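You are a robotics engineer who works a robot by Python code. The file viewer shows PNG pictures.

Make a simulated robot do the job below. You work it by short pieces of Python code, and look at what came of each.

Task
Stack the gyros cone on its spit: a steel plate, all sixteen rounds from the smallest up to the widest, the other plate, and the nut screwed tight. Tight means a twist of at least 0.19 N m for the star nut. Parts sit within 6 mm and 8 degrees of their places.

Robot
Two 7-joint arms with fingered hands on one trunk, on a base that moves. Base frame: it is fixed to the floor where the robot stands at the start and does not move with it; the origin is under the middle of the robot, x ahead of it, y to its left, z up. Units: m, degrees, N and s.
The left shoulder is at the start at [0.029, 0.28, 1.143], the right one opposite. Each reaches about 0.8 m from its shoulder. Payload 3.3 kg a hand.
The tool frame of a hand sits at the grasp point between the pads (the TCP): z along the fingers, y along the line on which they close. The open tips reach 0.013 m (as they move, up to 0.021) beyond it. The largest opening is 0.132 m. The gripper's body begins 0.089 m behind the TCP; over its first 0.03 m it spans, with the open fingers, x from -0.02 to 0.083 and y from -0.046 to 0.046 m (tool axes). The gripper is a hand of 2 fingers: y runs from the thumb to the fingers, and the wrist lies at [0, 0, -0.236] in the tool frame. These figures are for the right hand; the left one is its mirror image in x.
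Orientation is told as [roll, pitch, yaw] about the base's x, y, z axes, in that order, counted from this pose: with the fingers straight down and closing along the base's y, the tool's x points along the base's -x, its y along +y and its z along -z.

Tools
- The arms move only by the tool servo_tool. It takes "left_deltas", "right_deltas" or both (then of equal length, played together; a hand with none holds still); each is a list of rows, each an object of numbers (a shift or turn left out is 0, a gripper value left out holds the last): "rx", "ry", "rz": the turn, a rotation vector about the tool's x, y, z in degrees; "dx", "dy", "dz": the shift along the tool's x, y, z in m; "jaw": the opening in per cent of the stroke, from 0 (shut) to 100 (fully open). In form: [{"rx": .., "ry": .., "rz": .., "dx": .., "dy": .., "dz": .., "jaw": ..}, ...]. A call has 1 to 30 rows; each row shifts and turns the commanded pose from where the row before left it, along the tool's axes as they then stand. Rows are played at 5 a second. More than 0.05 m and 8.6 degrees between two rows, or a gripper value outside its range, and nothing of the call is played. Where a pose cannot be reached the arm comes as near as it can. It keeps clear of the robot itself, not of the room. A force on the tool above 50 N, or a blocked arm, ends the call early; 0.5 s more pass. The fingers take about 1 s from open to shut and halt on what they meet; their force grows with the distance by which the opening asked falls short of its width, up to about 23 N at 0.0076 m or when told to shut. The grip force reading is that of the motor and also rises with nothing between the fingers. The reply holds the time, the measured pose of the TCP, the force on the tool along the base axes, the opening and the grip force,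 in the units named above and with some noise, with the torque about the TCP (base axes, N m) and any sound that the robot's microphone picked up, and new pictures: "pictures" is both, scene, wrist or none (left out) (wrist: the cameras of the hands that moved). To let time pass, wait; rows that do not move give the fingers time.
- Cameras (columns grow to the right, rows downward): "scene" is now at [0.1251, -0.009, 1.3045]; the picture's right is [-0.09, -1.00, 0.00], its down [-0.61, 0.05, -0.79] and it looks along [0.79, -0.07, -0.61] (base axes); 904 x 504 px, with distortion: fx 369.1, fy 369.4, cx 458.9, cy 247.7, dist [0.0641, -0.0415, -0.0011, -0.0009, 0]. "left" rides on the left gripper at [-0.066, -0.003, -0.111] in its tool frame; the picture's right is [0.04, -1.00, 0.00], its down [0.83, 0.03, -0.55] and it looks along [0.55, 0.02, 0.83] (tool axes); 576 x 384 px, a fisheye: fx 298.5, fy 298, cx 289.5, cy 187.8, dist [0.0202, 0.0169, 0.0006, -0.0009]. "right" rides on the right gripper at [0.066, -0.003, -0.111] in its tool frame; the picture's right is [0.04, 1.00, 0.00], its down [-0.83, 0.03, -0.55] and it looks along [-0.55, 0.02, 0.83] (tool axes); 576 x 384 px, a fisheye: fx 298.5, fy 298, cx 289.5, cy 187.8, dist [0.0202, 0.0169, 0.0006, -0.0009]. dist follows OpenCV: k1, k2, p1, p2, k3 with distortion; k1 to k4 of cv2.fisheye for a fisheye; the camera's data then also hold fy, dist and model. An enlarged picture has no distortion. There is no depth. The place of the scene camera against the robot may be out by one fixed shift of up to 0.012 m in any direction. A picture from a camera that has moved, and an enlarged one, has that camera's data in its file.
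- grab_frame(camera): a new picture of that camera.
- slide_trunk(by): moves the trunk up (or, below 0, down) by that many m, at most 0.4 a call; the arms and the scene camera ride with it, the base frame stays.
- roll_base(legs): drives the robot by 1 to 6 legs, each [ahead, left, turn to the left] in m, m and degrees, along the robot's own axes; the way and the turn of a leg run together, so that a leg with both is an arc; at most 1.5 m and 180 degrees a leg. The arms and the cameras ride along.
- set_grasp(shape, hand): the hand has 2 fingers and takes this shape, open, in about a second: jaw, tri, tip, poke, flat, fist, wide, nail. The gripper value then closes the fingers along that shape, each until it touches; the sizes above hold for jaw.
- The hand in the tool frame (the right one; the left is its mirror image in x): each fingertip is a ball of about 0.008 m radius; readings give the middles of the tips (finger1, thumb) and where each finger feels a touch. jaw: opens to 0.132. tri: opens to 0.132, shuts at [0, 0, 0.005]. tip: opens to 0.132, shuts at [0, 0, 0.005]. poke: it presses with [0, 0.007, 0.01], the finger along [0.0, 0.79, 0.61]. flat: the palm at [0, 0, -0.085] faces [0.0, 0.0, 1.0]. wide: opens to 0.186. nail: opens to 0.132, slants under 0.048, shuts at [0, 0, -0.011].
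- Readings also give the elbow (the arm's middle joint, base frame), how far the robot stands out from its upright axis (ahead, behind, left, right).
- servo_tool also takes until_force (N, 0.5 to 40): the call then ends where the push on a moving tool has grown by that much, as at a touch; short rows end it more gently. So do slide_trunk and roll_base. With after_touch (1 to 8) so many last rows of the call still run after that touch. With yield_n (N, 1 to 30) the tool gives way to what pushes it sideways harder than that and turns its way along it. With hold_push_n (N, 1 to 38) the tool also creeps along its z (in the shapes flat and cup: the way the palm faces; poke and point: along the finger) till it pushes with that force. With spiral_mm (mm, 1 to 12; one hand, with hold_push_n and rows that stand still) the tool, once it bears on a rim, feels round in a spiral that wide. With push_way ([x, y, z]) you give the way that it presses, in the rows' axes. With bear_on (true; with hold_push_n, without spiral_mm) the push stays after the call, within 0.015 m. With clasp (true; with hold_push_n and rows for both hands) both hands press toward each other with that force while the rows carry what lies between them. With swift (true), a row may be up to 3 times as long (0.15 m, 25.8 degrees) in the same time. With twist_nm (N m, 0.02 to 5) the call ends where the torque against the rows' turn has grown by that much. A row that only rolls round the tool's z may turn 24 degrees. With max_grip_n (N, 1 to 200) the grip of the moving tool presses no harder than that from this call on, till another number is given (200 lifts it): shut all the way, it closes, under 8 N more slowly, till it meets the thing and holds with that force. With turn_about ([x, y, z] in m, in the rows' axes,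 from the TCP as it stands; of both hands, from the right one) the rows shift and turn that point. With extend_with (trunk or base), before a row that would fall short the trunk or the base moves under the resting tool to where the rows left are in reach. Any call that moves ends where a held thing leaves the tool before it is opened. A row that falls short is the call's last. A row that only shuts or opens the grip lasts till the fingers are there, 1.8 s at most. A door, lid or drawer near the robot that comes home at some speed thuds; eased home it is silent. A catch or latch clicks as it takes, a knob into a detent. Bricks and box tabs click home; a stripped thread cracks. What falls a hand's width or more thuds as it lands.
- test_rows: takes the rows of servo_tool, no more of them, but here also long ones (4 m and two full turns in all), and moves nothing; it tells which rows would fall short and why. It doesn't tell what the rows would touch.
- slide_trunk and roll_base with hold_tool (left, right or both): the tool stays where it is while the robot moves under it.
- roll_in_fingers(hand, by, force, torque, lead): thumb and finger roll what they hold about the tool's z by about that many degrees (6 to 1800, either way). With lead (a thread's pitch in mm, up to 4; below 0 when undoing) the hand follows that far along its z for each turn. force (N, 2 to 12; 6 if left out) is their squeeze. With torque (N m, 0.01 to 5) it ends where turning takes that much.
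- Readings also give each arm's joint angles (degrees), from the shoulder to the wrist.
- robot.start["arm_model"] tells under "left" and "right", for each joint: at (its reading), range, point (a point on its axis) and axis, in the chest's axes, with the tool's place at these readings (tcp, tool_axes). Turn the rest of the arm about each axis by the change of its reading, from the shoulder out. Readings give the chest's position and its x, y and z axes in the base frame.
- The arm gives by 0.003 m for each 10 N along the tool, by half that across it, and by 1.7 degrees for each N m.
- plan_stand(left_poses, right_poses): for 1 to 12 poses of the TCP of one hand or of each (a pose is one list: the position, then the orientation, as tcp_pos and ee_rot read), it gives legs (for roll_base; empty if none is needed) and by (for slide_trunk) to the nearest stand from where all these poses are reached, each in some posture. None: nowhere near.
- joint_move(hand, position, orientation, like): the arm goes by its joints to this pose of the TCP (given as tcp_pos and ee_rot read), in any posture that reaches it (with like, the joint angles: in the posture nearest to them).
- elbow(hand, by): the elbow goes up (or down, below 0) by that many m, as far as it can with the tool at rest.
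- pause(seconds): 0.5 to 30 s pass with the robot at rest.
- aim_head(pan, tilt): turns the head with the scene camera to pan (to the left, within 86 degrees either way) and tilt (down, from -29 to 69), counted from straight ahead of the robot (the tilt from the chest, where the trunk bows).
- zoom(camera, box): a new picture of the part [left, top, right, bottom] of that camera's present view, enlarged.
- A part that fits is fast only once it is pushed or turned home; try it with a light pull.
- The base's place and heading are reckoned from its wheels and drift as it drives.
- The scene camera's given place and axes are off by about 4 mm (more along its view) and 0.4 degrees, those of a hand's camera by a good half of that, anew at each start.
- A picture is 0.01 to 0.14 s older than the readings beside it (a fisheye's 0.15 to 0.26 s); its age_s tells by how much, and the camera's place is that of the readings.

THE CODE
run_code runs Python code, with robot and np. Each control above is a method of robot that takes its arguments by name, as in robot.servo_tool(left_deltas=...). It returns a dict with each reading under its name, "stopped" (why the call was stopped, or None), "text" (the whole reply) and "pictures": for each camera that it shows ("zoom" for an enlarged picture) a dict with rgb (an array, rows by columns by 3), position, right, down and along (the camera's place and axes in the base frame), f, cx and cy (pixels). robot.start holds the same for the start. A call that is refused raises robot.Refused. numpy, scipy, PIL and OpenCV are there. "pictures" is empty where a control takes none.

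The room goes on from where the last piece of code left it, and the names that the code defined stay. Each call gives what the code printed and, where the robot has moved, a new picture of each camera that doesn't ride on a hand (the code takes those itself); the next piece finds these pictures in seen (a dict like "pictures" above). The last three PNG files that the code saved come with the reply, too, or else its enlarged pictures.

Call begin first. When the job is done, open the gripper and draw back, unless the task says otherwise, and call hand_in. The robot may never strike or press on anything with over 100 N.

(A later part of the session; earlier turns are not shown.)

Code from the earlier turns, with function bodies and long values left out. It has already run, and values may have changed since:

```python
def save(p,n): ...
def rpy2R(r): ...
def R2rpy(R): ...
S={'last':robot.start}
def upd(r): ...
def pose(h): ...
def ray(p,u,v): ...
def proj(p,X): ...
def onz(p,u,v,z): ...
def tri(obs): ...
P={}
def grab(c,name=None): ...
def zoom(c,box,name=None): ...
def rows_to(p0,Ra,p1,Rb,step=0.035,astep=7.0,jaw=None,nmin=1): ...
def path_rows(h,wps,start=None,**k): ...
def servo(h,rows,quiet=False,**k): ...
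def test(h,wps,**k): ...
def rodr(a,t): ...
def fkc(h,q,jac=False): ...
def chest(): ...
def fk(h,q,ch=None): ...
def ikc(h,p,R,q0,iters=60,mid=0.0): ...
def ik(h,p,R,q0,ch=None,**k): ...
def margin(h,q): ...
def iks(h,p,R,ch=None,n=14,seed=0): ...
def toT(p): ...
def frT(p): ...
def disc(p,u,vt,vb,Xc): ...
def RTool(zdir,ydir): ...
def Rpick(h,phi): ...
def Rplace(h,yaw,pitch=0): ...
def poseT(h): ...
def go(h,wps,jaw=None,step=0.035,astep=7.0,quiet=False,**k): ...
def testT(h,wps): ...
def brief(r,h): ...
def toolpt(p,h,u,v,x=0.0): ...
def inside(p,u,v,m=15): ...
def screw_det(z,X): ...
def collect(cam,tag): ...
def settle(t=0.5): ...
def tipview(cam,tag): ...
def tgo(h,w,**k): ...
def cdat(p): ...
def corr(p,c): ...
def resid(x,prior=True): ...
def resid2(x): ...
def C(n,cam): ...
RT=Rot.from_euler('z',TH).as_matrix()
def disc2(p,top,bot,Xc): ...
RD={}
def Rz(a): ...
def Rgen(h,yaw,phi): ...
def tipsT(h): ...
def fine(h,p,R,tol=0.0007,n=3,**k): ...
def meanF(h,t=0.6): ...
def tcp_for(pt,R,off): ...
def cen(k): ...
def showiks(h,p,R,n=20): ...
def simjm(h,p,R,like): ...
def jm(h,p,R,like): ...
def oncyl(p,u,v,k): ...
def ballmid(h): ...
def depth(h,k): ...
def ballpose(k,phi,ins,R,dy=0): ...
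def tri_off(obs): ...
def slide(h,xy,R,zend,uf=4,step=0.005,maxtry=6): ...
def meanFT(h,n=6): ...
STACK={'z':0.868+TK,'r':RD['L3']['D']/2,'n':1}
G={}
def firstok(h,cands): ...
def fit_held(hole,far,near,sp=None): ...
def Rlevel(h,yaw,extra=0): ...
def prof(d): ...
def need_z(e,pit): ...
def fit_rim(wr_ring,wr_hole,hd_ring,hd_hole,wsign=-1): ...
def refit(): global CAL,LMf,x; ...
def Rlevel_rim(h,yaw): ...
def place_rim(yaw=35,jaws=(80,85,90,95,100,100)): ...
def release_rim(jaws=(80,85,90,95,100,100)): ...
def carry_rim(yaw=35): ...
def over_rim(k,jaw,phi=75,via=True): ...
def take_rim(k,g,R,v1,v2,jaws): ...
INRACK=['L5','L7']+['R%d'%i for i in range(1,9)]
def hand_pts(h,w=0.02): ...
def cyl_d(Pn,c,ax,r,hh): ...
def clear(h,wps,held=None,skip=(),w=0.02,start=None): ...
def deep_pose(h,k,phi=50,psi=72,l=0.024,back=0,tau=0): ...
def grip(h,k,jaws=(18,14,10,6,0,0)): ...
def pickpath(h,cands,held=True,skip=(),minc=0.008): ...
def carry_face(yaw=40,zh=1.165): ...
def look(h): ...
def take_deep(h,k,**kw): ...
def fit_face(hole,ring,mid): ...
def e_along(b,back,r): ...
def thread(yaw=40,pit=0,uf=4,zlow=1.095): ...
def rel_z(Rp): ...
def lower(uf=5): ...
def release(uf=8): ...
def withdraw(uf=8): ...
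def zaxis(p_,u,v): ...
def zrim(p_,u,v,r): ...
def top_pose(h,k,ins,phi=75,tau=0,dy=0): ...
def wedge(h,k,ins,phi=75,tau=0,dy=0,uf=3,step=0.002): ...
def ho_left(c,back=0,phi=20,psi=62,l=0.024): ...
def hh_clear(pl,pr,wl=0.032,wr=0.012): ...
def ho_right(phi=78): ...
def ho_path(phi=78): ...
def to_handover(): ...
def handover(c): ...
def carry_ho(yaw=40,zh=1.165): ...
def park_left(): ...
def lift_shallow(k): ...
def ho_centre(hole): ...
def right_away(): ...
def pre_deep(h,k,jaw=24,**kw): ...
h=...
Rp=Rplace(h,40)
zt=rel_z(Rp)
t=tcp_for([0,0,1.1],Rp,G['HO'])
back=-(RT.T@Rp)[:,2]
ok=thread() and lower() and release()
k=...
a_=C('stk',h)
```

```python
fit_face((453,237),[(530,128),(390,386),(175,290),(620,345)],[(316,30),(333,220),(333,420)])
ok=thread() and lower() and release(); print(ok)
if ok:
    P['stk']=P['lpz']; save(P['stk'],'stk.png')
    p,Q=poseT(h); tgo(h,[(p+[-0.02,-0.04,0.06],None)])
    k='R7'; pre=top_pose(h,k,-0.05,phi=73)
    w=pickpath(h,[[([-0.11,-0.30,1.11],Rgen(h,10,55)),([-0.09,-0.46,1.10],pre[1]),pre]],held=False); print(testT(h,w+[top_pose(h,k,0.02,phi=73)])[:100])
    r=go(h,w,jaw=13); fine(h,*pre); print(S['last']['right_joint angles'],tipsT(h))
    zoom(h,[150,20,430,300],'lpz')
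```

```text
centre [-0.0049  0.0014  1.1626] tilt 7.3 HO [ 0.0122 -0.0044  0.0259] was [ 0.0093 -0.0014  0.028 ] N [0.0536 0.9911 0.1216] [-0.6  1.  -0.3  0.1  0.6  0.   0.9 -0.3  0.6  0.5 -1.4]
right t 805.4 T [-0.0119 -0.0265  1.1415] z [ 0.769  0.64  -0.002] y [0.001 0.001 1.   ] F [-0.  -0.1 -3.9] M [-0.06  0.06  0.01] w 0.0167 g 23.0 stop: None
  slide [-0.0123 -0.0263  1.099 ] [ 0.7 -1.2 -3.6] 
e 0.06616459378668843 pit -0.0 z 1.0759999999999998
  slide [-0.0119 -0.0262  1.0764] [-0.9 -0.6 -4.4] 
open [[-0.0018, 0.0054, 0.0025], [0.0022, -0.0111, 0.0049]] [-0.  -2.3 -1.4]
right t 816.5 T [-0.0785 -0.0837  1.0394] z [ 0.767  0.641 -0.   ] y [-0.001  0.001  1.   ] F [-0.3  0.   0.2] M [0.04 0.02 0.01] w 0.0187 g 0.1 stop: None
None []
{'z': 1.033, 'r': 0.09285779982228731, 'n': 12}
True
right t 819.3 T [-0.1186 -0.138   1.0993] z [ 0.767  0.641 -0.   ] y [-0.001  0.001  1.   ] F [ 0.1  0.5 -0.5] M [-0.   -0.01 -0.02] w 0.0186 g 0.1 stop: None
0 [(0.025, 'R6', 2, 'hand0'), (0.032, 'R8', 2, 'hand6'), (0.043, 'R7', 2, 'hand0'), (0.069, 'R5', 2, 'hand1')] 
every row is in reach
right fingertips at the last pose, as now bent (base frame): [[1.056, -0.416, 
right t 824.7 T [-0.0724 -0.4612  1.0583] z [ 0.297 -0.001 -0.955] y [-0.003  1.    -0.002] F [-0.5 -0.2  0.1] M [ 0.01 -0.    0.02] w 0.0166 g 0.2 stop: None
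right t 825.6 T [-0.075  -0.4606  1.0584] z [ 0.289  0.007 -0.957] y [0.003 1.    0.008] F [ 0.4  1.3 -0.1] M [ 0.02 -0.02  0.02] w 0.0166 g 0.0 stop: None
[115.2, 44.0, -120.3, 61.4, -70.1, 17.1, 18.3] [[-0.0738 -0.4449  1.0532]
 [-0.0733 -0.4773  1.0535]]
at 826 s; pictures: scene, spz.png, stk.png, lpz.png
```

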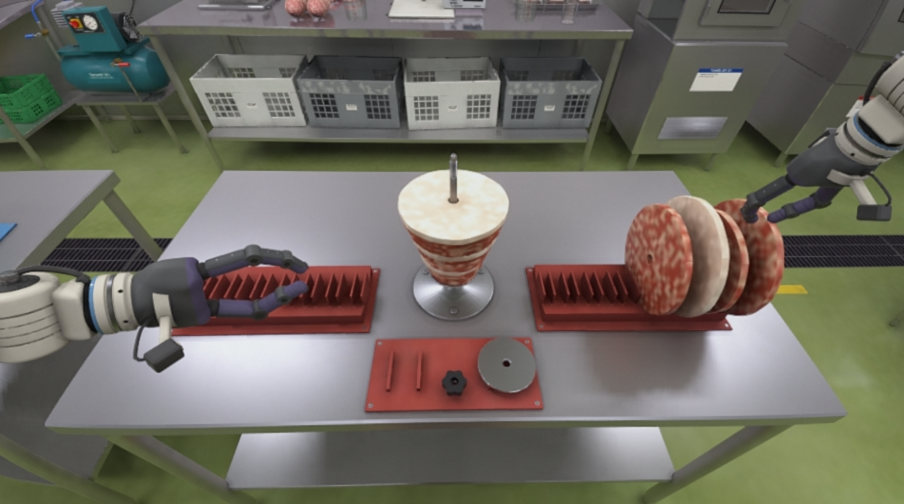

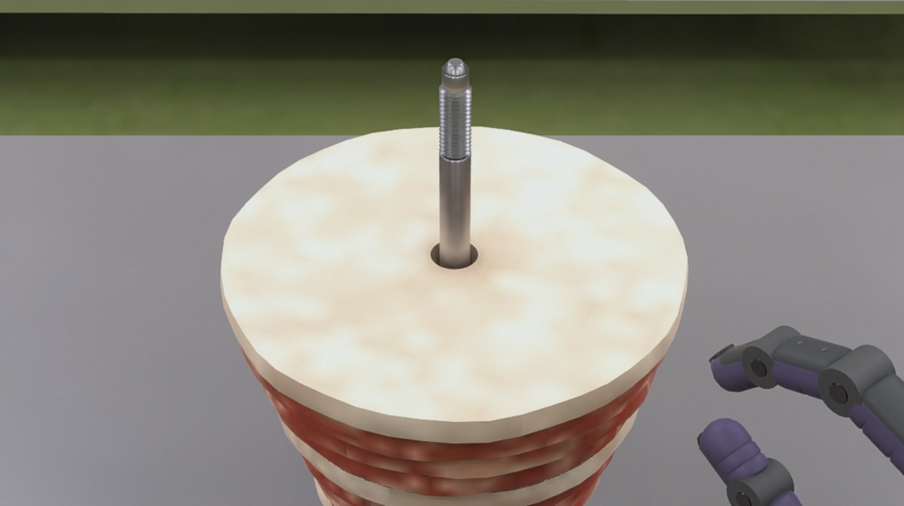

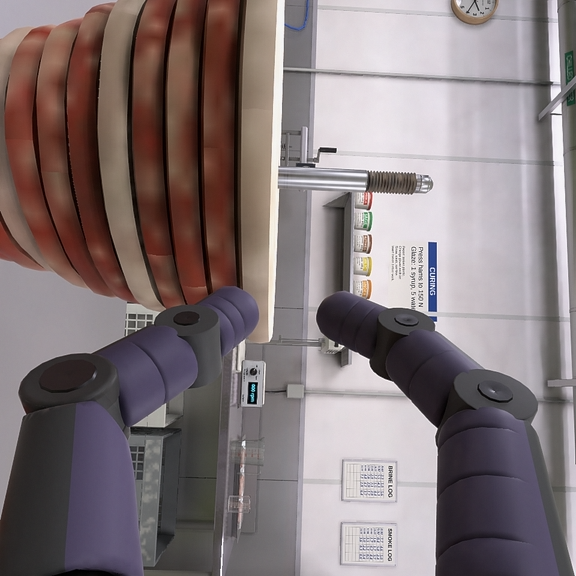

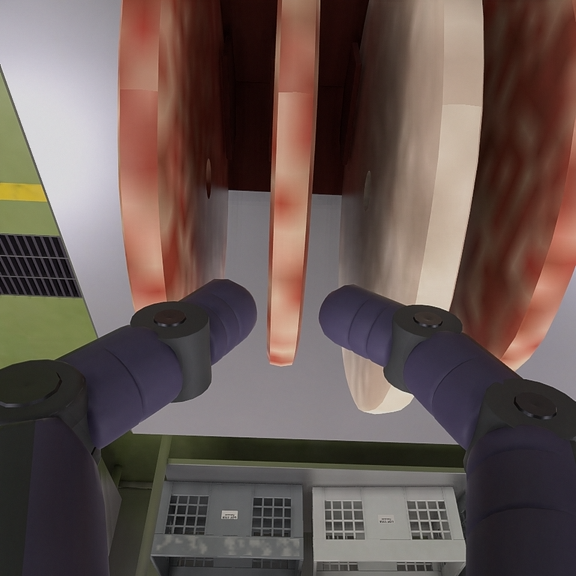

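```python
a_=C('lpz',h); A,B=oncyl(a_,271,220,k),oncyl(a_,311,220,k); print(A,B,(A[1]+B[1])/2,cen(k))
dy=float(np.clip((A[1]+B[1])/2-cen(k)[1],-0.003,0.003))
r=wedge(h,k,-0.010,phi=73,tau=-1.5,dy=dy,step=0.004)
if not r['stopped']:
    r=wedge(h,k,0.025,phi=73,tau=-1.5,dy=dy,step=0.0015)
zoom(h,[150,20,430,300],'lpz')
if depth(h,k)>0.011: lift_shallow(k)
```

```text
[-0.0649 -0.4668  1.0033] [-0.0653 -0.4532  1.0032] -0.4600312222583939 [-0.0302 -0.4605  0.9129]
right t 828.2 T [-0.0624 -0.4609  1.0193] z [ 0.292  0.017 -0.956] y [-0.003  1.     0.017] F [-0.6 -0.3  0.3] M [ 0.    0.01 -0.02] w 0.017 g 0.0 stop: None
depth -0.0091 None [[0.0005, 0.0157, 0.0054], [-0.0003, -0.0167, 0.0051]]
right t 833.0 T [-0.0548 -0.4602  0.9935] z [ 0.294  0.027 -0.955] y [-0.006  1.     0.027] F [-0.5 -0.2 -0.3] M [ 0.02 -0.02  0.01] w 0.0174 g 0.1 stop: stopped in row 22 (right hand): the force on the tool changed by as much as was asked; the commanded pose now lies on the row's line, as far along as the tool got
depth 0.0175 [[0.0009, 0.0526, -0.0349], None] [[0.0003, 0.0171, 0.0056], [0.0004, -0.0168, 0.0043]]
right t 834.2 T [-0.0552 -0.461   0.9922] z [ 0.294  0.025 -0.955] y [-0.004  1.     0.025] F [-0.3 -0.5 -0.5] M [-0.02 -0.   -0.01] w 0.0145 g 22.8 stop: None
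depth 0.0169 [[-0.0001, 0.0062, 0.003], [0.0008, -0.0071, 0.0025]]
HO [-0.0006 -0.002   0.0831] N [0.0037 0.9997 0.025 ]
right t 835.4 T [-0.0547 -0.4593  1.006 ] z [ 0.291  0.026 -0.956] y [-0.006  1.     0.025] F [ 0.4  0.5 -4.8] M [0.01 0.06 0.04] w 0.014 g 23.1 stop: None
[ 0.0127  0.282  -3.82  ] [[0.0001, 0.0065, 0.0027], [0.0, -0.0073, 0.003]]
right t 838.2 T [-0.0562 -0.4626  1.0422] z [ 0.296  0.027 -0.955] y [-0.004  1.     0.027] F [ 0.5  0.2 -3.5] M [-0.04  0.06  0.04] w 0.014 g 22.6 stop: None
[-0.0365  0.0396 -4.31  ] [[-0.0002, 0.0073, 0.0029], [0.0001, -0.0065, 0.0028]]
at 839 s; pictures: scene, lpz.png, rpz.png
```

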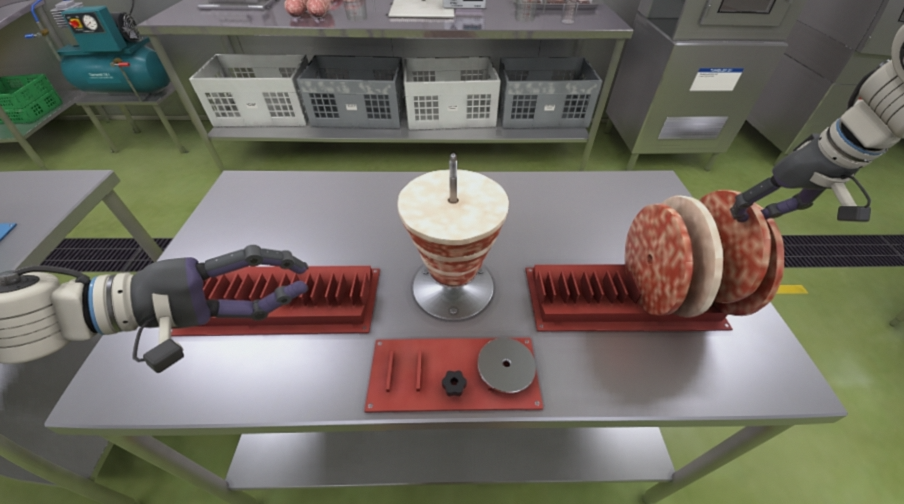

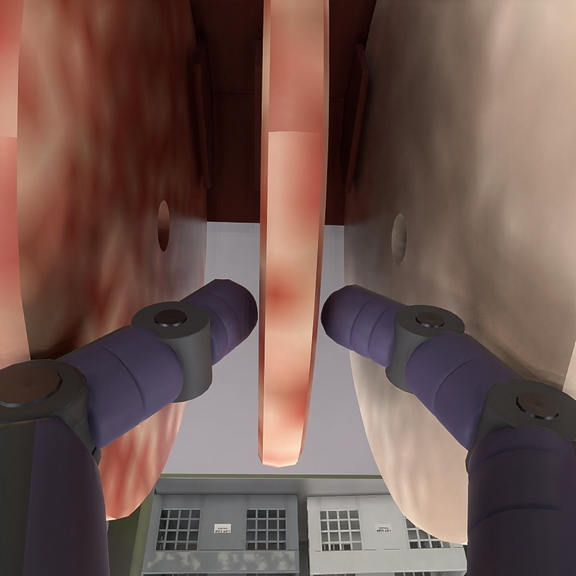

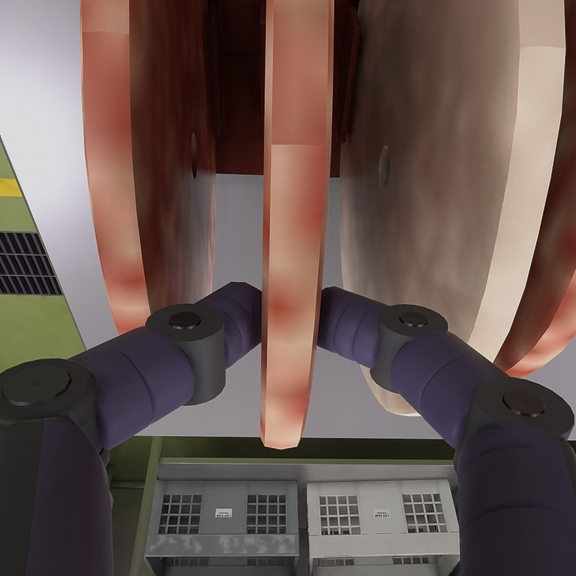

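```python
CH=np.array([-0.20,-0.04,0.965])
def ho_path(phi=78):
    p,Q=poseT('right'); c0=p+Q@G['HO']; T=lambda c,R:(tcp_for(c,R,G['HO']),R); R1_=Rpick('right',phi)
    return [T([-0.06,c0[1],0.995],RT@Q),T([-0.25,c0[1],0.995],R1_),T([-0.25,-0.33,0.995],Rgen('right',10,phi)),T([-0.22,-0.17,0.975],Rgen('right',50,phi)),ho_right(phi)]
to_handover()
```

```text
0 [(0.014, 'R6', 0, 'hand1'), (0.015, 'R8', 0, 'hand6'), (0.034, 'R5', 2, 'disc'), (0.064, 'table', 0, 'disc')] 
right t 852.3 T [-0.1996 -0.0574  1.0469] z [-0.034  0.207 -0.978] y [-0.984 -0.176 -0.003] F [-0.2  0.5 -3.4] M [-0.04 -0.01 -0.01] w 0.0143 g 22.9 stop: None
[-0.0628  0.0078 -4.27  ] [[-0.0011, 0.0072, 0.0027], [-0.0002, -0.0064, 0.0032]] [120.9, 7.8, -119.5, 92.1, -50.2, 31.7, -11.2]
centre [-0.2005 -0.0392  0.9658]
0 [(0.115, 'stack', 0, 'hand7'), (0.18, 'table', 0, 'hand16'), (0.202, 'spit', 0, 'hand7'), (0.449, 'R5', 0, 'hand6')] 
left t 856.1 T [-0.2228  0.0847  1.0288] z [ 0.161 -0.927 -0.339] y [-0.985 -0.172  0.001] F [-0.1  0.4  0.3] M [-0.01 -0.    0.02] w 0.0332 g 0.1 stop: None
left t 856.1 T [-0.2228  0.0847  1.0288] z [ 0.161 -0.927 -0.339] y [-0.985 -0.172  0.001] F [-0.1  0.4  0.3] M [-0.01 -0.    0.02] w 0.0332 g 0.1 stop: None
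[91.7, 53.0, -125.7, 117.0, 7.5, 12.7, -20.9]
at 856 s; pictures: scene, lp.png, lpz.png, spz.png
```

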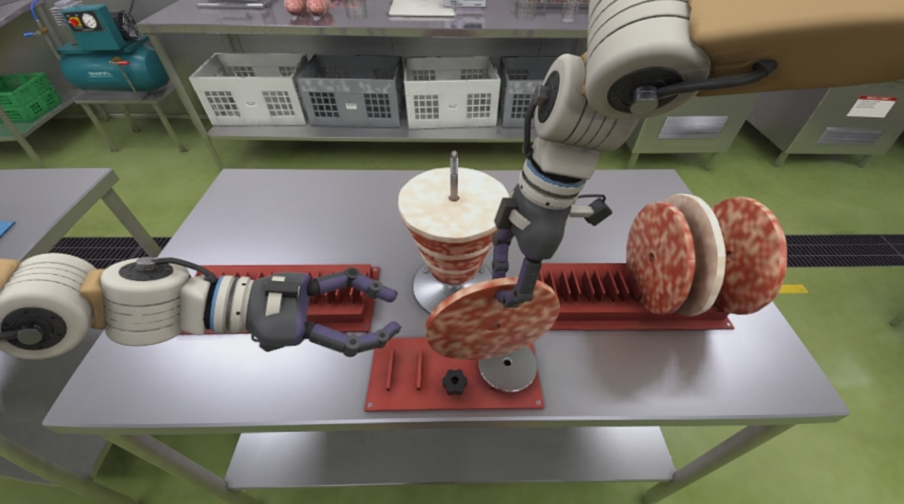

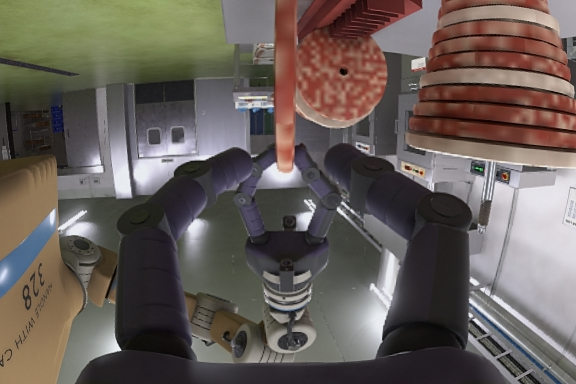

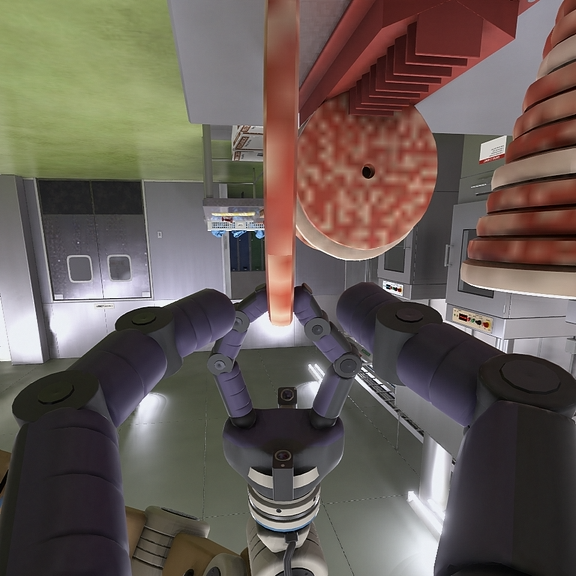

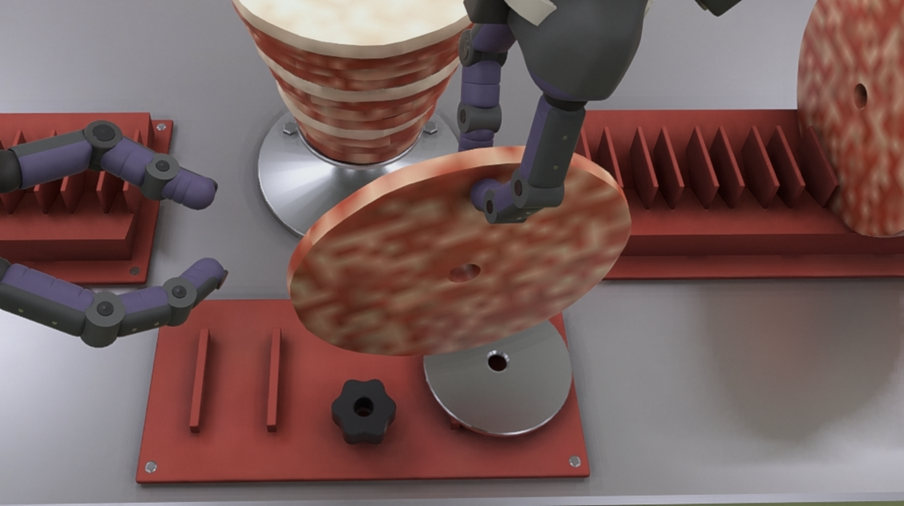

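```python
def carry_ho(yaw=40,zh=1.168):
    h='left'; Rp=Rplace(h,yaw); Ra=Rgen(h,55,20); Rb=Rplace(h,60); T=lambda c,R:(tcp_for(c,R,G['HO']),R)
    cands=[[T([-0.22,0.03,1.03],Ra),T([-0.20,0.04,1.12],Rb),T([-0.14,0.04,zh],Rp),T([0,0,zh],Rp)],
           [T([-0.21,0.0,1.04],Rgen(h,68,20)),T([-0.20,0.02,1.12],Rplace(h,72)),T([-0.14,0.03,zh],Rplace(h,55)),T([0,0,zh],Rp)]]
    w=pickpath(h,cands); r=go(h,w,step=0.016,astep=4)
    if r['stopped']: raise RuntimeError(r['stopped'])
    print(meanF(h),S['last'].get(h+'_touch'),S['last'][h+'_joint angles']); look(h)
c=ho_centre((464,272)); handover(c); right_away(); carry_ho()
```

```text
pred [-0.2018 -0.0403  0.9647] seen (np.float64(0.201015445210885), array([-0.1995, -0.054 ,  0.9629]), np.float64(-2.5)) [[463.799  276.6962]]
(0.044, (np.int64(0), np.int64(0)))
left t 862.1 T [-0.2017 -0.0394  0.986 ] z [ 0.162 -0.924 -0.345] y [-0.985 -0.171 -0.004] F [ 0.2 -0.1 -0.5] M [ 0.04 -0.02  0.01] w 0.0332 g 0.0 stop: None
left t 862.8 T [-0.202  -0.0381  0.986 ] z [ 0.158 -0.925 -0.345] y [-0.985 -0.171  0.006] F [-0.7  0.9 -1. ] M [-0.01 -0.    0.01] w 0.0332 g 0.0 stop: None
left t 864.9 T [-0.202  -0.0382  0.9861] z [ 0.158 -0.925 -0.345] y [-0.985 -0.171  0.005] F [ 0.2 -0.8  0.5] M [ 0.   -0.01 -0.01] w 0.0156 g 22.6 stop: None
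[[-0.0005, 0.0062, 0.003], [0.0, -0.0067, 0.0026]]
right t 864.9 T [-0.199  -0.0583  1.0458] z [-0.035  0.205 -0.978] y [-0.984 -0.176 -0.002] F [ 0.1  0.6 -4.4] M [0.   0.01 0.02] w 0.0142 g 22.8 stop: None
HO [-0.0163 -0.0013  0.0231]
right t 866.9 T [-0.1989 -0.0582  1.0458] z [-0.033  0.205 -0.978] y [-0.984 -0.176 -0.003] F [ 0.1 -0.   0.1] M [0.   0.01 0.01] w 0.0354 g 0.0 stop: None
[-0.0804 -0.0059 -0.03  ] [ 0.1702 -0.0148  0.16  ]
right t 869.5 T [-0.1969 -0.0664  1.0903] z [-0.032  0.207 -0.978] y [-0.984 -0.176 -0.005] F [ 0.6 -0.1  0.2] M [-0.   -0.01 -0.01] w 0.0354 g 0.0 stop: None
0 [(0.098, 'stack', 0, 'hand7'), (0.115, 'R5', 1, 'hand6'), (0.126, 'R6', 1, 'hand6'), (0.15, 'spit', 0, 'hand9')] 
right t 873.0 T [-0.1191 -0.2993  1.1191] z [ 0.355  0.099 -0.93 ] y [-0.26   0.966  0.003] F [-0.6  0.2 -0.3] M [ 0.03 -0.01  0.01] w 0.0353 g 0.0 stop: None
[132.4, 42.3, -121.2, 100.4, -65.4, 15.1, 42.3]
0 [(0.026, 'spit', 3, 'hand7'), (0.061, 'stack', 0, 'hand9'), (0.064, 'table', 0, 'disc'), (0.215, 'R5', 0, 'disc')] 
left t 883.6 T [-0.0094  0.033   1.1697] z [ 0.766 -0.643  0.007] y [-0.003  0.007  1.   ] F [ 0.4  0.4 -3.9] M [ 0.13 -0.04  0.01] w 0.0148 g 22.8 stop: None
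[-0.12   -0.0424 -3.89  ] [[-0.0002, 0.006, 0.0029], [-0.0008, -0.0084, 0.003]] [80.4, 32.3, -99.5, 99.9, 20.0, -27.3, 77.2]
at 884 s; pictures: scene, lp.png, lpz.png, spz.png
```

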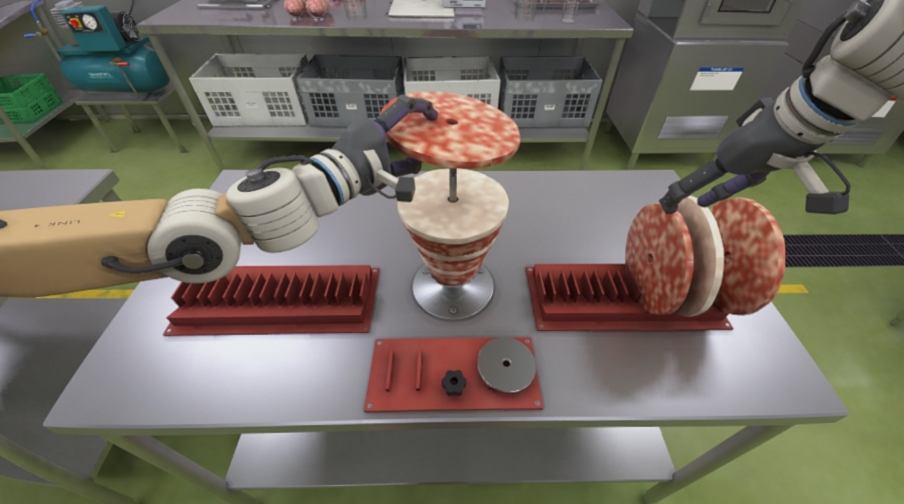

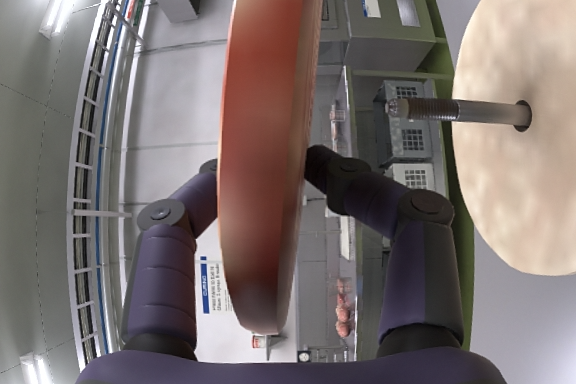

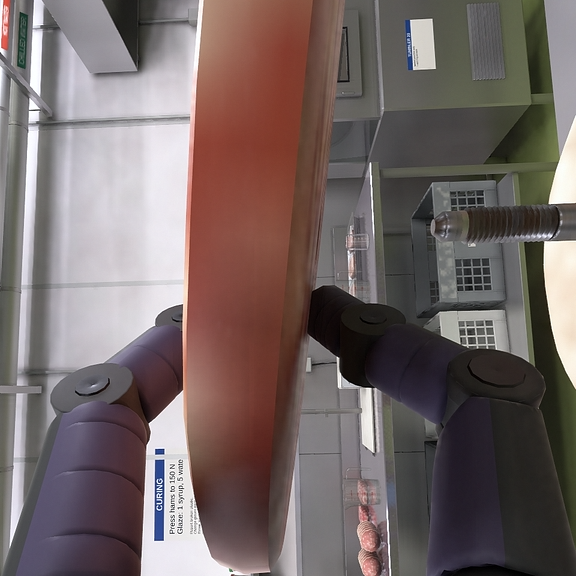

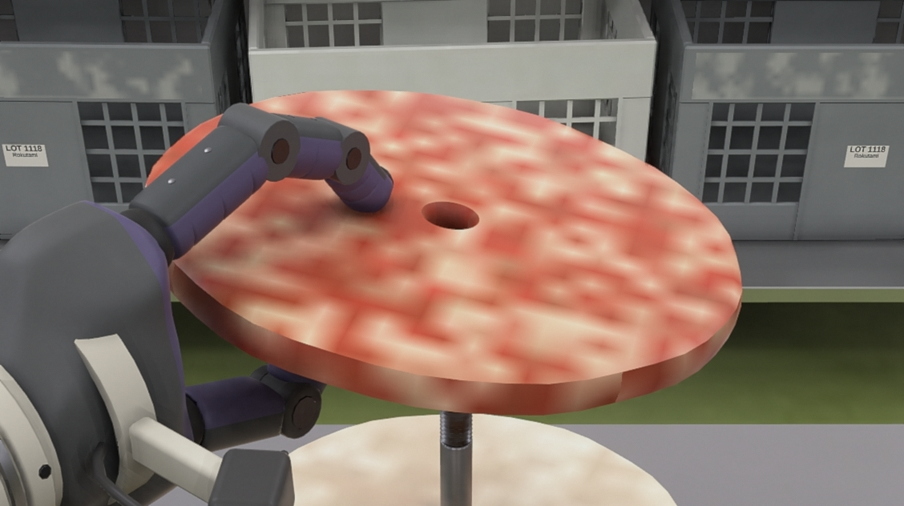

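```python
fit_face((450,215),[(350,90),(520,384),(741,285),(155,170),(230,308)],[(256,20),(241,200),(232,400)])
ok=thread() and lower() and release(); print(ok)
if ok:
    P['stk']=P['lpz']; park_left()
    a_=C('stk','left')
```

```text
centre [-0.0041  0.0026  1.1652] tilt 7.6 HO [-0.0198 -0.0046  0.0236] was [-0.0163 -0.0013  0.0231] N [-0.0944  0.9901  0.1037] [-0.3  0.7  0.1 -0.1  0.7  0.1 -0.3  0.4 -0.1  0.1  0.4 -0.7]
left t 886.0 T [-0.0069  0.0309  1.1398] z [ 0.762 -0.647  0.002] y [0.002 0.005 1.   ] F [ 1.  -0.5 -4.5] M [ 0.09 -0.01  0.03] w 0.0148 g 23.1 stop: None
  slide [-0.0052  0.0305  1.0991] [-0.4  0.8 -4.6] 
e 0.07274030128114073 pit -0.0 z 1.0899999999999999
  slide [-0.0036  0.0299  1.0901] [-0.1  0.3 -4.5] 
open [[0.0019, 0.006, 0.003], [-0.0012, -0.0119, 0.0051]] [ 1.1  0.4 -1.5]
left t 897.3 T [-0.0753  0.0898  1.0534] z [ 0.762 -0.647  0.003] y [-0.     0.005  1.   ] F [-0.4 -0.3 -0.3] M [ 0.   -0.02 -0.01] w 0.0186 g 0.1 stop: None
None []
{'z': 1.047, 'r': 0.09686170764554827, 'n': 13}
True
left t 901.0 T [-0.1896  0.1996  1.062 ] z [ 0.407 -0.874 -0.264] y [ 0.111 -0.239  0.965] F [0.7 0.5 0.4] M [-0.01  0.02  0.01] w 0.0175 g 0.0 stop: None
[84.9, 76.1, -113.6, 119.3, 3.4, 17.9, 68.0]
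at 901 s; pictures: scene, rel0.png, lpz.png, spz.png
```

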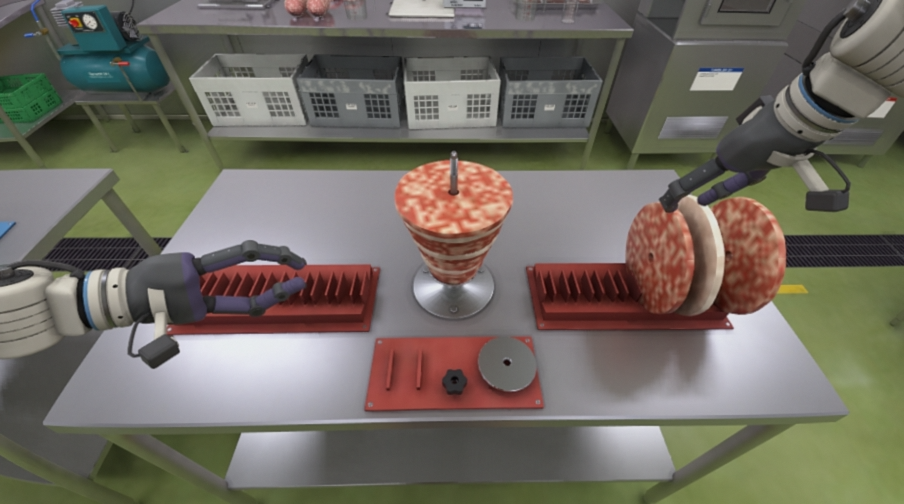

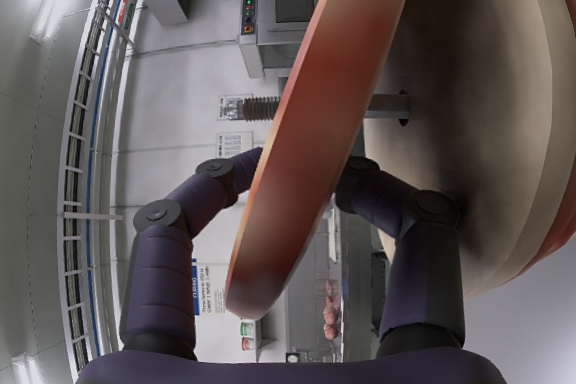

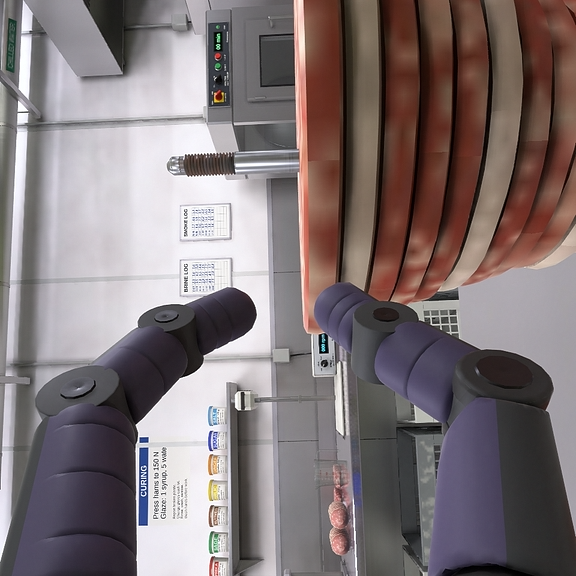

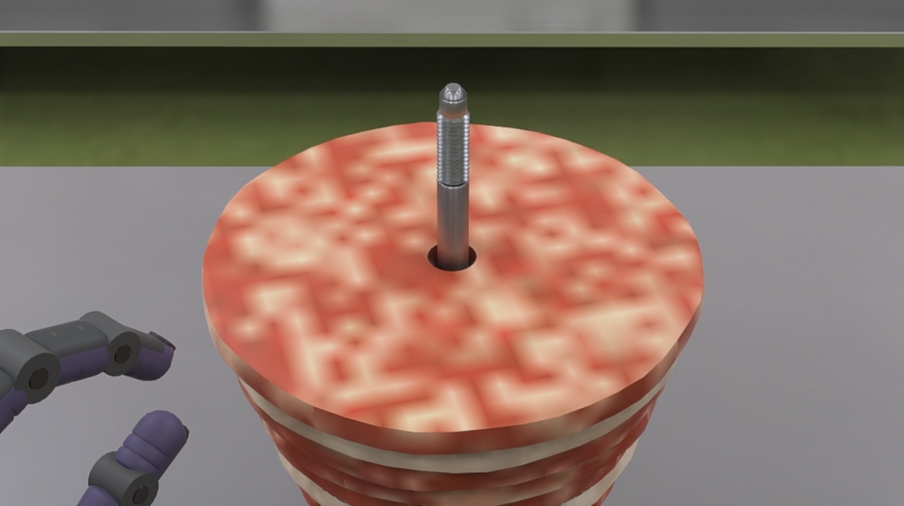

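```python
print([zaxis(a_,*px) for px in ((300,162),(168,165))])
k='R5'; h='right'; pre=deep_pose(h,k,back=RD[k]['D']/2+0.02,tau=7,phi=55,psi=72)
w=pickpath(h,[[pre]],held=False); r=go(h,w,jaw=15); fine(h,*pre); print(S['last'][h+'_joint angles'],tipsT(h))
g=deep_pose(h,k,tau=7,phi=55,psi=72); print(clear(h,[g],w=0.019,skip=(k,)),testT(h,[g])[:60])
zoom(h,[150,0,430,280],'lpz')
```

```text
[array([0.0005, 0.0009, 1.0443]), array([-0.0002, -0.0004,  1.1187])]
0 [(0.029, 'R6', 0, 'hand6'), (0.034, 'R5', 0, 'hand0'), (0.106, 'R8', 0, 'hand7'), (0.21, 'stack', 0, 'hand1')] 
right t 903.0 T [-0.1094 -0.3701  1.0416] z [ 0.574 -0.12  -0.81 ] y [ 0.067  0.993 -0.099] F [ 0.1 -0.3  0.4] M [ 0.   -0.01  0.01] w 0.0196 g 0.1 stop: None
right t 904.0 T [-0.1095 -0.368   1.0426] z [ 0.566 -0.119 -0.816] y [ 0.065  0.993 -0.1  ] F [ 0.3 -0.   0.3] M [-0.02 -0.01 -0.01] w 0.0196 g 0.0 stop: None
[121.5, 51.6, -123.7, 113.9, -62.1, -19.8, 58.9] [[-0.1055 -0.3509  1.0369]
 [-0.1089 -0.3858  1.0402]]
[(-0.01, 'R6', 0, 'hand9'), (0.082, 'R8', 0, 'hand9'), (0.13, 'table', 0, 'hand0'), (0.217, 'stack', 0, 'hand3')] every row is in reach
right fingertips at the last pose, as
at 904 s; pictures: scene, lpz.png
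```

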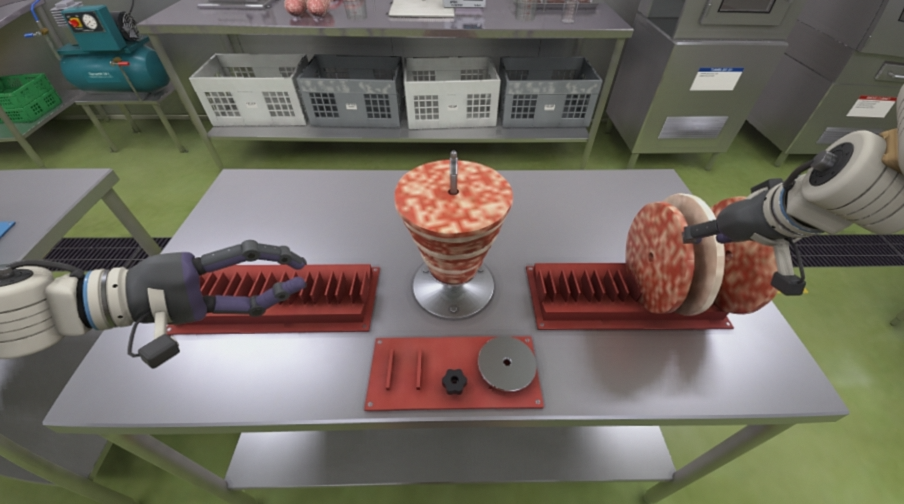

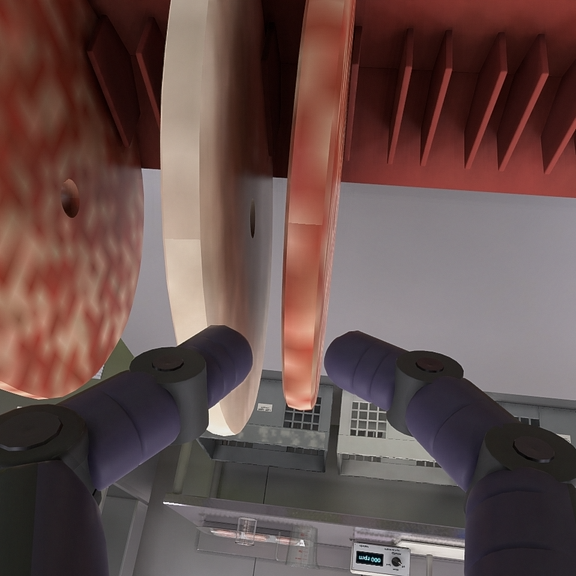

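```python
a_=C('lpz',h); A,B=oncyl(a_,284,280,k),oncyl(a_,326,280,k); print(A,B,(A[1]+B[1])/2,oncyl(a_,165,240,'R6'),oncyl(a_,200,240,'R6'))
dy=float(np.clip((A[1]+B[1])/2-cen(k)[1],-0.003,0.003)); r_=RD[k]['D']/2
def dp(back,dy,tau=9):
    g,R=deep_pose(h,k,back=back,tau=tau,phi=55,psi=72); return g+[0,dy,0],R
go(h,[dp(r_+0.0,dy)],step=0.005,astep=2); fine(h,*dp(r_-0.008,dy))
for back,d_ in ((r_-0.035,dy),(r_-0.05,dy+0.004),(0.015,dy+0.004),(0.0,dy+0.0035)):
    r=go(h,[dp(back,d_)],step=0.002,until_force=3.5); print(depth(h,k),r.get(h+'_touch'))
    if r['stopped']: break
zoom(h,[150,0,430,280],'lpz'); zoom('scene',[590,170,790,330],'spz')
```

```text
[-0.0869 -0.3762  1.0006] [-0.0879 -0.3619  0.9998] -0.3690719385859735 [-0.1064 -0.4123  1.0033] [-0.107  -0.4012  1.0027]
right t 905.2 T [-0.0983 -0.3663  1.0278] z [ 0.568 -0.157 -0.808] y [ 0.09   0.988 -0.129] F [-0.6 -0.8 -0.7] M [ 0.   -0.02 -0.01] w 0.0196 g 0.1 stop: None
right t 906.9 T [-0.0944 -0.3682  1.0203] z [ 0.568 -0.161 -0.807] y [ 0.097  0.987 -0.129] F [ 0.3 -0.3  0.2] M [ 0.03 -0.03  0.04] w 0.0196 g 0.0 stop: None
right t 910.2 T [-0.0786 -0.3674  0.9968] z [ 0.568 -0.156 -0.808] y [ 0.088  0.988 -0.129] F [ 0.5  0.1 -1. ] M [0.   0.   0.02] w 0.0196 g 0.0 stop: None
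0.012285313441160184 None
right t 912.3 T [-0.0689 -0.364   0.9868] z [ 0.562 -0.155 -0.812] y [ 0.088  0.988 -0.127] F [-0.7  0.4  0.5] M [-0.04  0.01 -0.01] w 0.02 g 0.0 stop: None
0.02599381699909717 None
right t 916.5 T [-0.0496 -0.365   0.955 ] z [ 0.568 -0.156 -0.808] y [ 0.089  0.988 -0.128] F [-0.6 -0.3 -0.2] M [0.01 0.03 0.01] w 0.0191 g 0.1 stop: None
0.06313432547752165 None
right t 918.5 T [-0.0416 -0.3649  0.9441] z [ 0.568 -0.152 -0.809] y [ 0.087  0.988 -0.125] F [-0.7  0.8  0.6] M [-0.02 -0.    0.01] w 0.0193 g 0.0 stop: None
0.07633460894615995 [None, [0.0002, -0.0108, 0.0041]]
at 919 s; pictures: scene, lpz.png, spz.png
```

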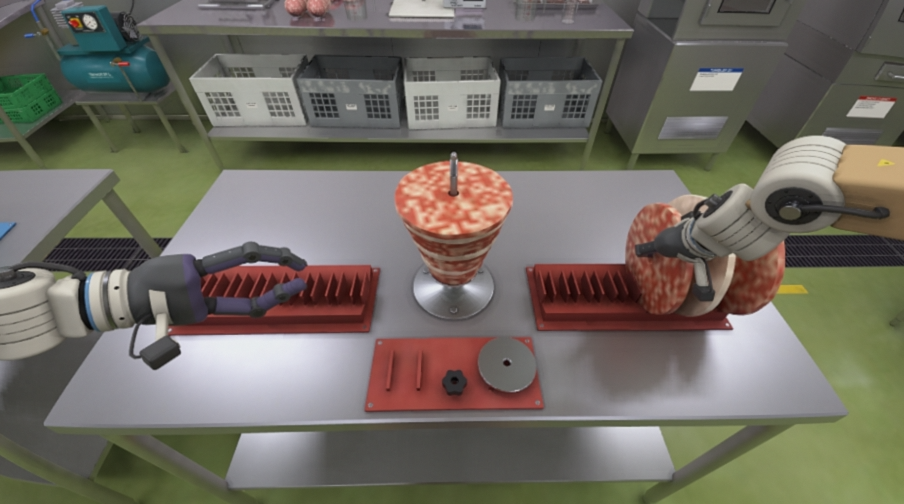

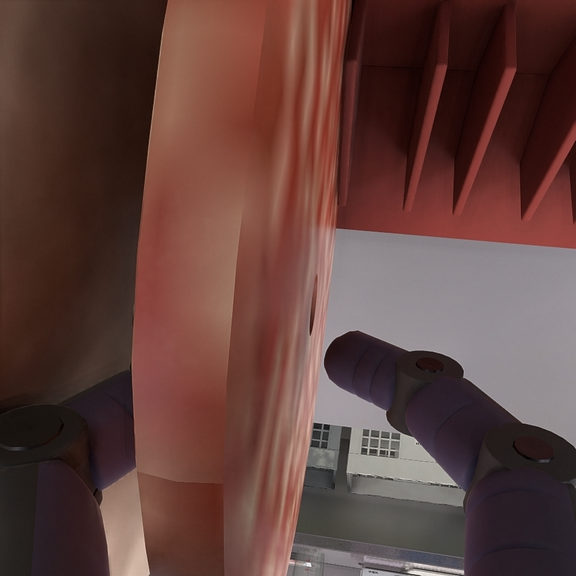

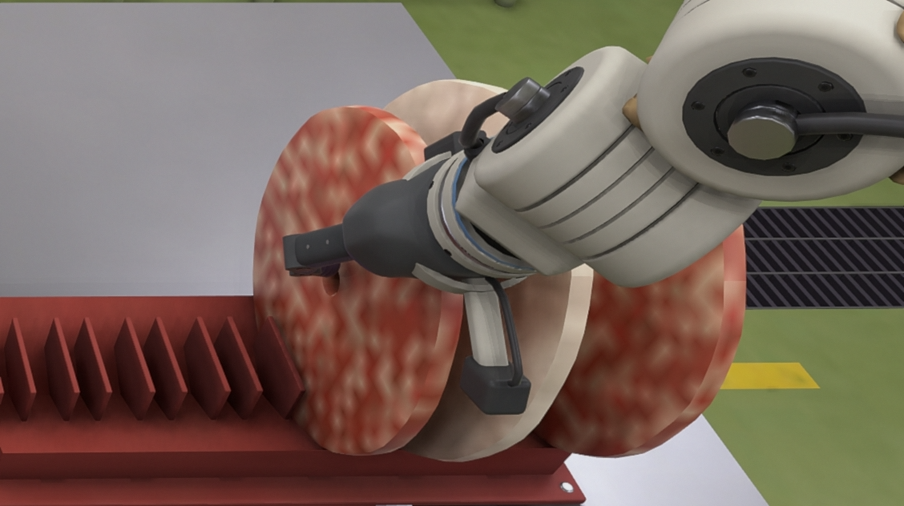

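```python
grip(h,k,jaws=(11,7,3,0,0)); INRACK.remove(k)
p,Q=poseT(h); r=go(h,[(p+[0,0,0.05],None)],step=0.004); print(meanF(h),S['last'].get(h+'_touch'))
G['N']=np.array([0,1.,0]); G['HO'][1]=G['B'][1]
R=Rpick(h,55); tgo(h,[(p+[0,0.06,0.075],R)],step=0.008,astep=2)
carry_face(zh=1.17)
```

```text
right t 920.7 T [-0.0414 -0.3656  0.9437] z [ 0.568 -0.153 -0.809] y [ 0.088  0.988 -0.125] F [ 2.6 -0.  -0.9] M [ 0.07  0.02 -0.03] w 0.015 g 22.7 stop: None
depth 0.0748 [[0.0004, 0.0066, 0.0044], [0.0002, -0.0061, 0.0016]]
HO [0.0061 0.0029 0.0281] N [ 0.0003  0.9882 -0.1532]
right t 923.8 T [-0.0425 -0.3652  0.9935] z [ 0.566 -0.156 -0.809] y [ 0.091  0.988 -0.127] F [-0.7  0.7 -4.7] M [-0.02  0.05 -0.02] w 0.0151 g 22.9 stop: None
[ 0.0109  0.6264 -5.04  ] [[-0.0005, 0.0068, 0.0036], [-0.0001, -0.0074, 0.0033]]
right t 926.5 T [-0.0402 -0.3045  1.0192] z [ 0.572 -0.001 -0.82 ] y [0.005 1.    0.001] F [ 1.2 -0.1 -5. ] M [-0.01  0.04  0.02] w 0.0143 g 23.1 stop: None
0 [(0.028, 'spit', 3, 'hand7'), (0.053, 'R6', 0, 'hand9'), (0.069, 'stack', 3, 'hand9'), (0.09, 'table', 0, 'disc')] 
right t 937.0 T [-0.0201 -0.0238  1.1702] z [ 0.764  0.645 -0.003] y [0.004 0.001 1.   ] F [-0.3  0.5 -4.6] M [-0.13  0.03  0.  ] w 0.0141 g 22.8 stop: None
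[ 0.007   0.1075 -4.6   ] [[-0.0002, 0.0062, 0.0025], [0.0007, -0.0076, 0.0042]] [80.7, 33.7, -98.9, 101.6, 17.9, -25.6, 77.9]
at 938 s; pictures: scene, lp.png, lpz.png, spz.png
```

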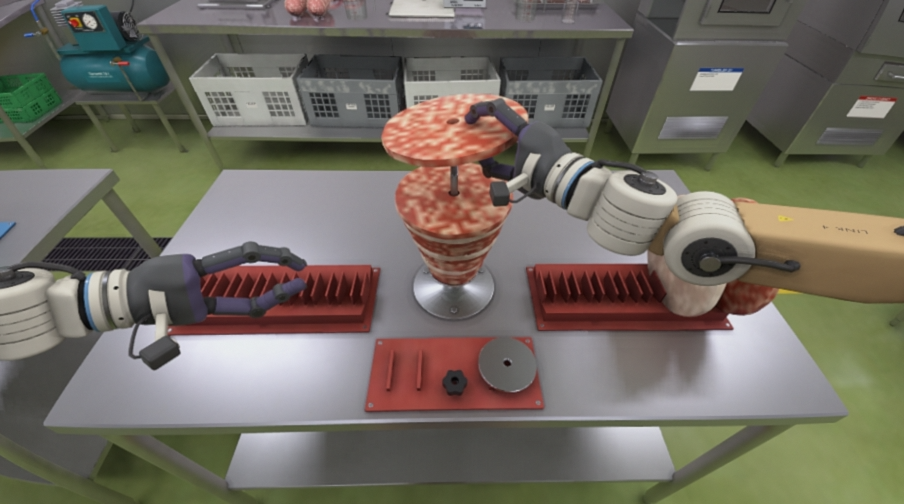

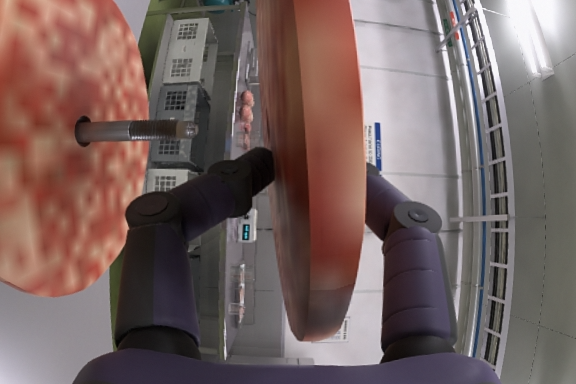

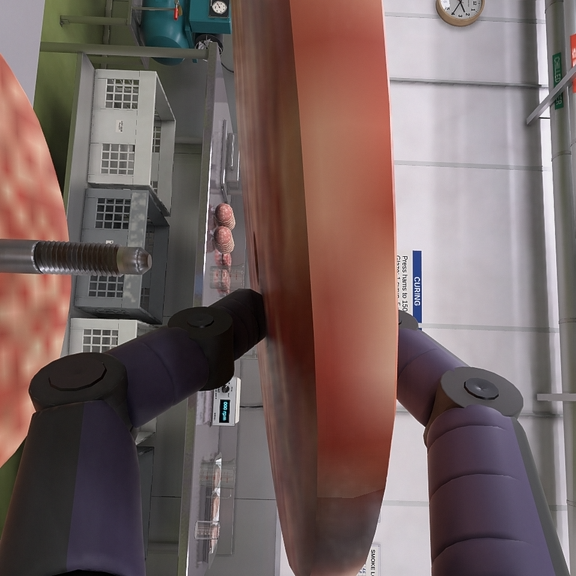

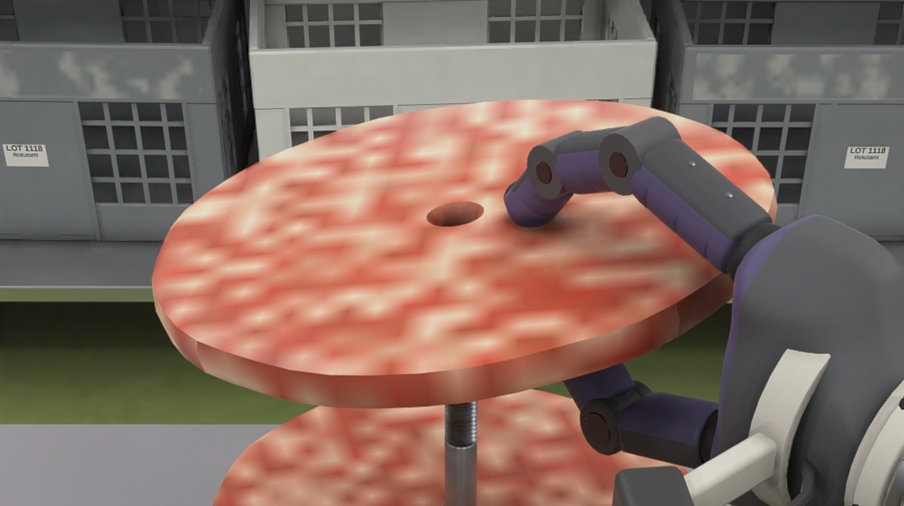

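```python
STACK['z']=1.0465
fit_face((455,213),[(550,99),(360,374),(153,275),(776,195),(620,327)],[(338,30),(353,220),(354,420)])
Rp=Rplace(h,40,0); zt=rel_z(Rp); zc=zt+((RT.T@Rp)@G['HO'])[2]; print(zt,zc)
ok=thread(zlow=zc) and lower() and release(); print(ok)
```

```text
centre [-0.0049  0.0007  1.1657] tilt 8.4 HO [ 0.0087 -0.0043  0.0271] was [ 0.0061 -0.001   0.0281] N [0.056  0.99   0.1296] [-0.5  0.8 -0.3 -0.3  0.9 -0.3  0.6  0.1 -0.   0.2  0.1 -0.6]
1.1035 1.0992330242291102
right t 939.4 T [-0.0155 -0.0243  1.1415] z [0.77  0.639 0.002] y [-0.004  0.002  1.   ] F [ 0.5 -0.4 -5. ] M [-0.11  0.07 -0.02] w 0.0142 g 23.2 stop: None
  slide [-0.0141 -0.0238  1.1034] [-0.4  0.6 -5.2] 
e 0.07435102433498084 pit -0.0 z 1.1035
open [None, [0.0007, -0.011, 0.006]] [-2.6 -2.3 -2.9]
right t 949.7 T [-0.0874 -0.0873  1.0673] z [ 0.766  0.643 -0.002] y [-0.001  0.004  1.   ] F [-0.6  0.2 -0.3] M [-0.   -0.01  0.  ] w 0.0176 g 0.1 stop: None
None []
{'z': 1.0605, 'r': 0.1008656154688092, 'n': 14}
True
at 951 s; pictures: scene, rel0.png, lpz.png, spz.png
```

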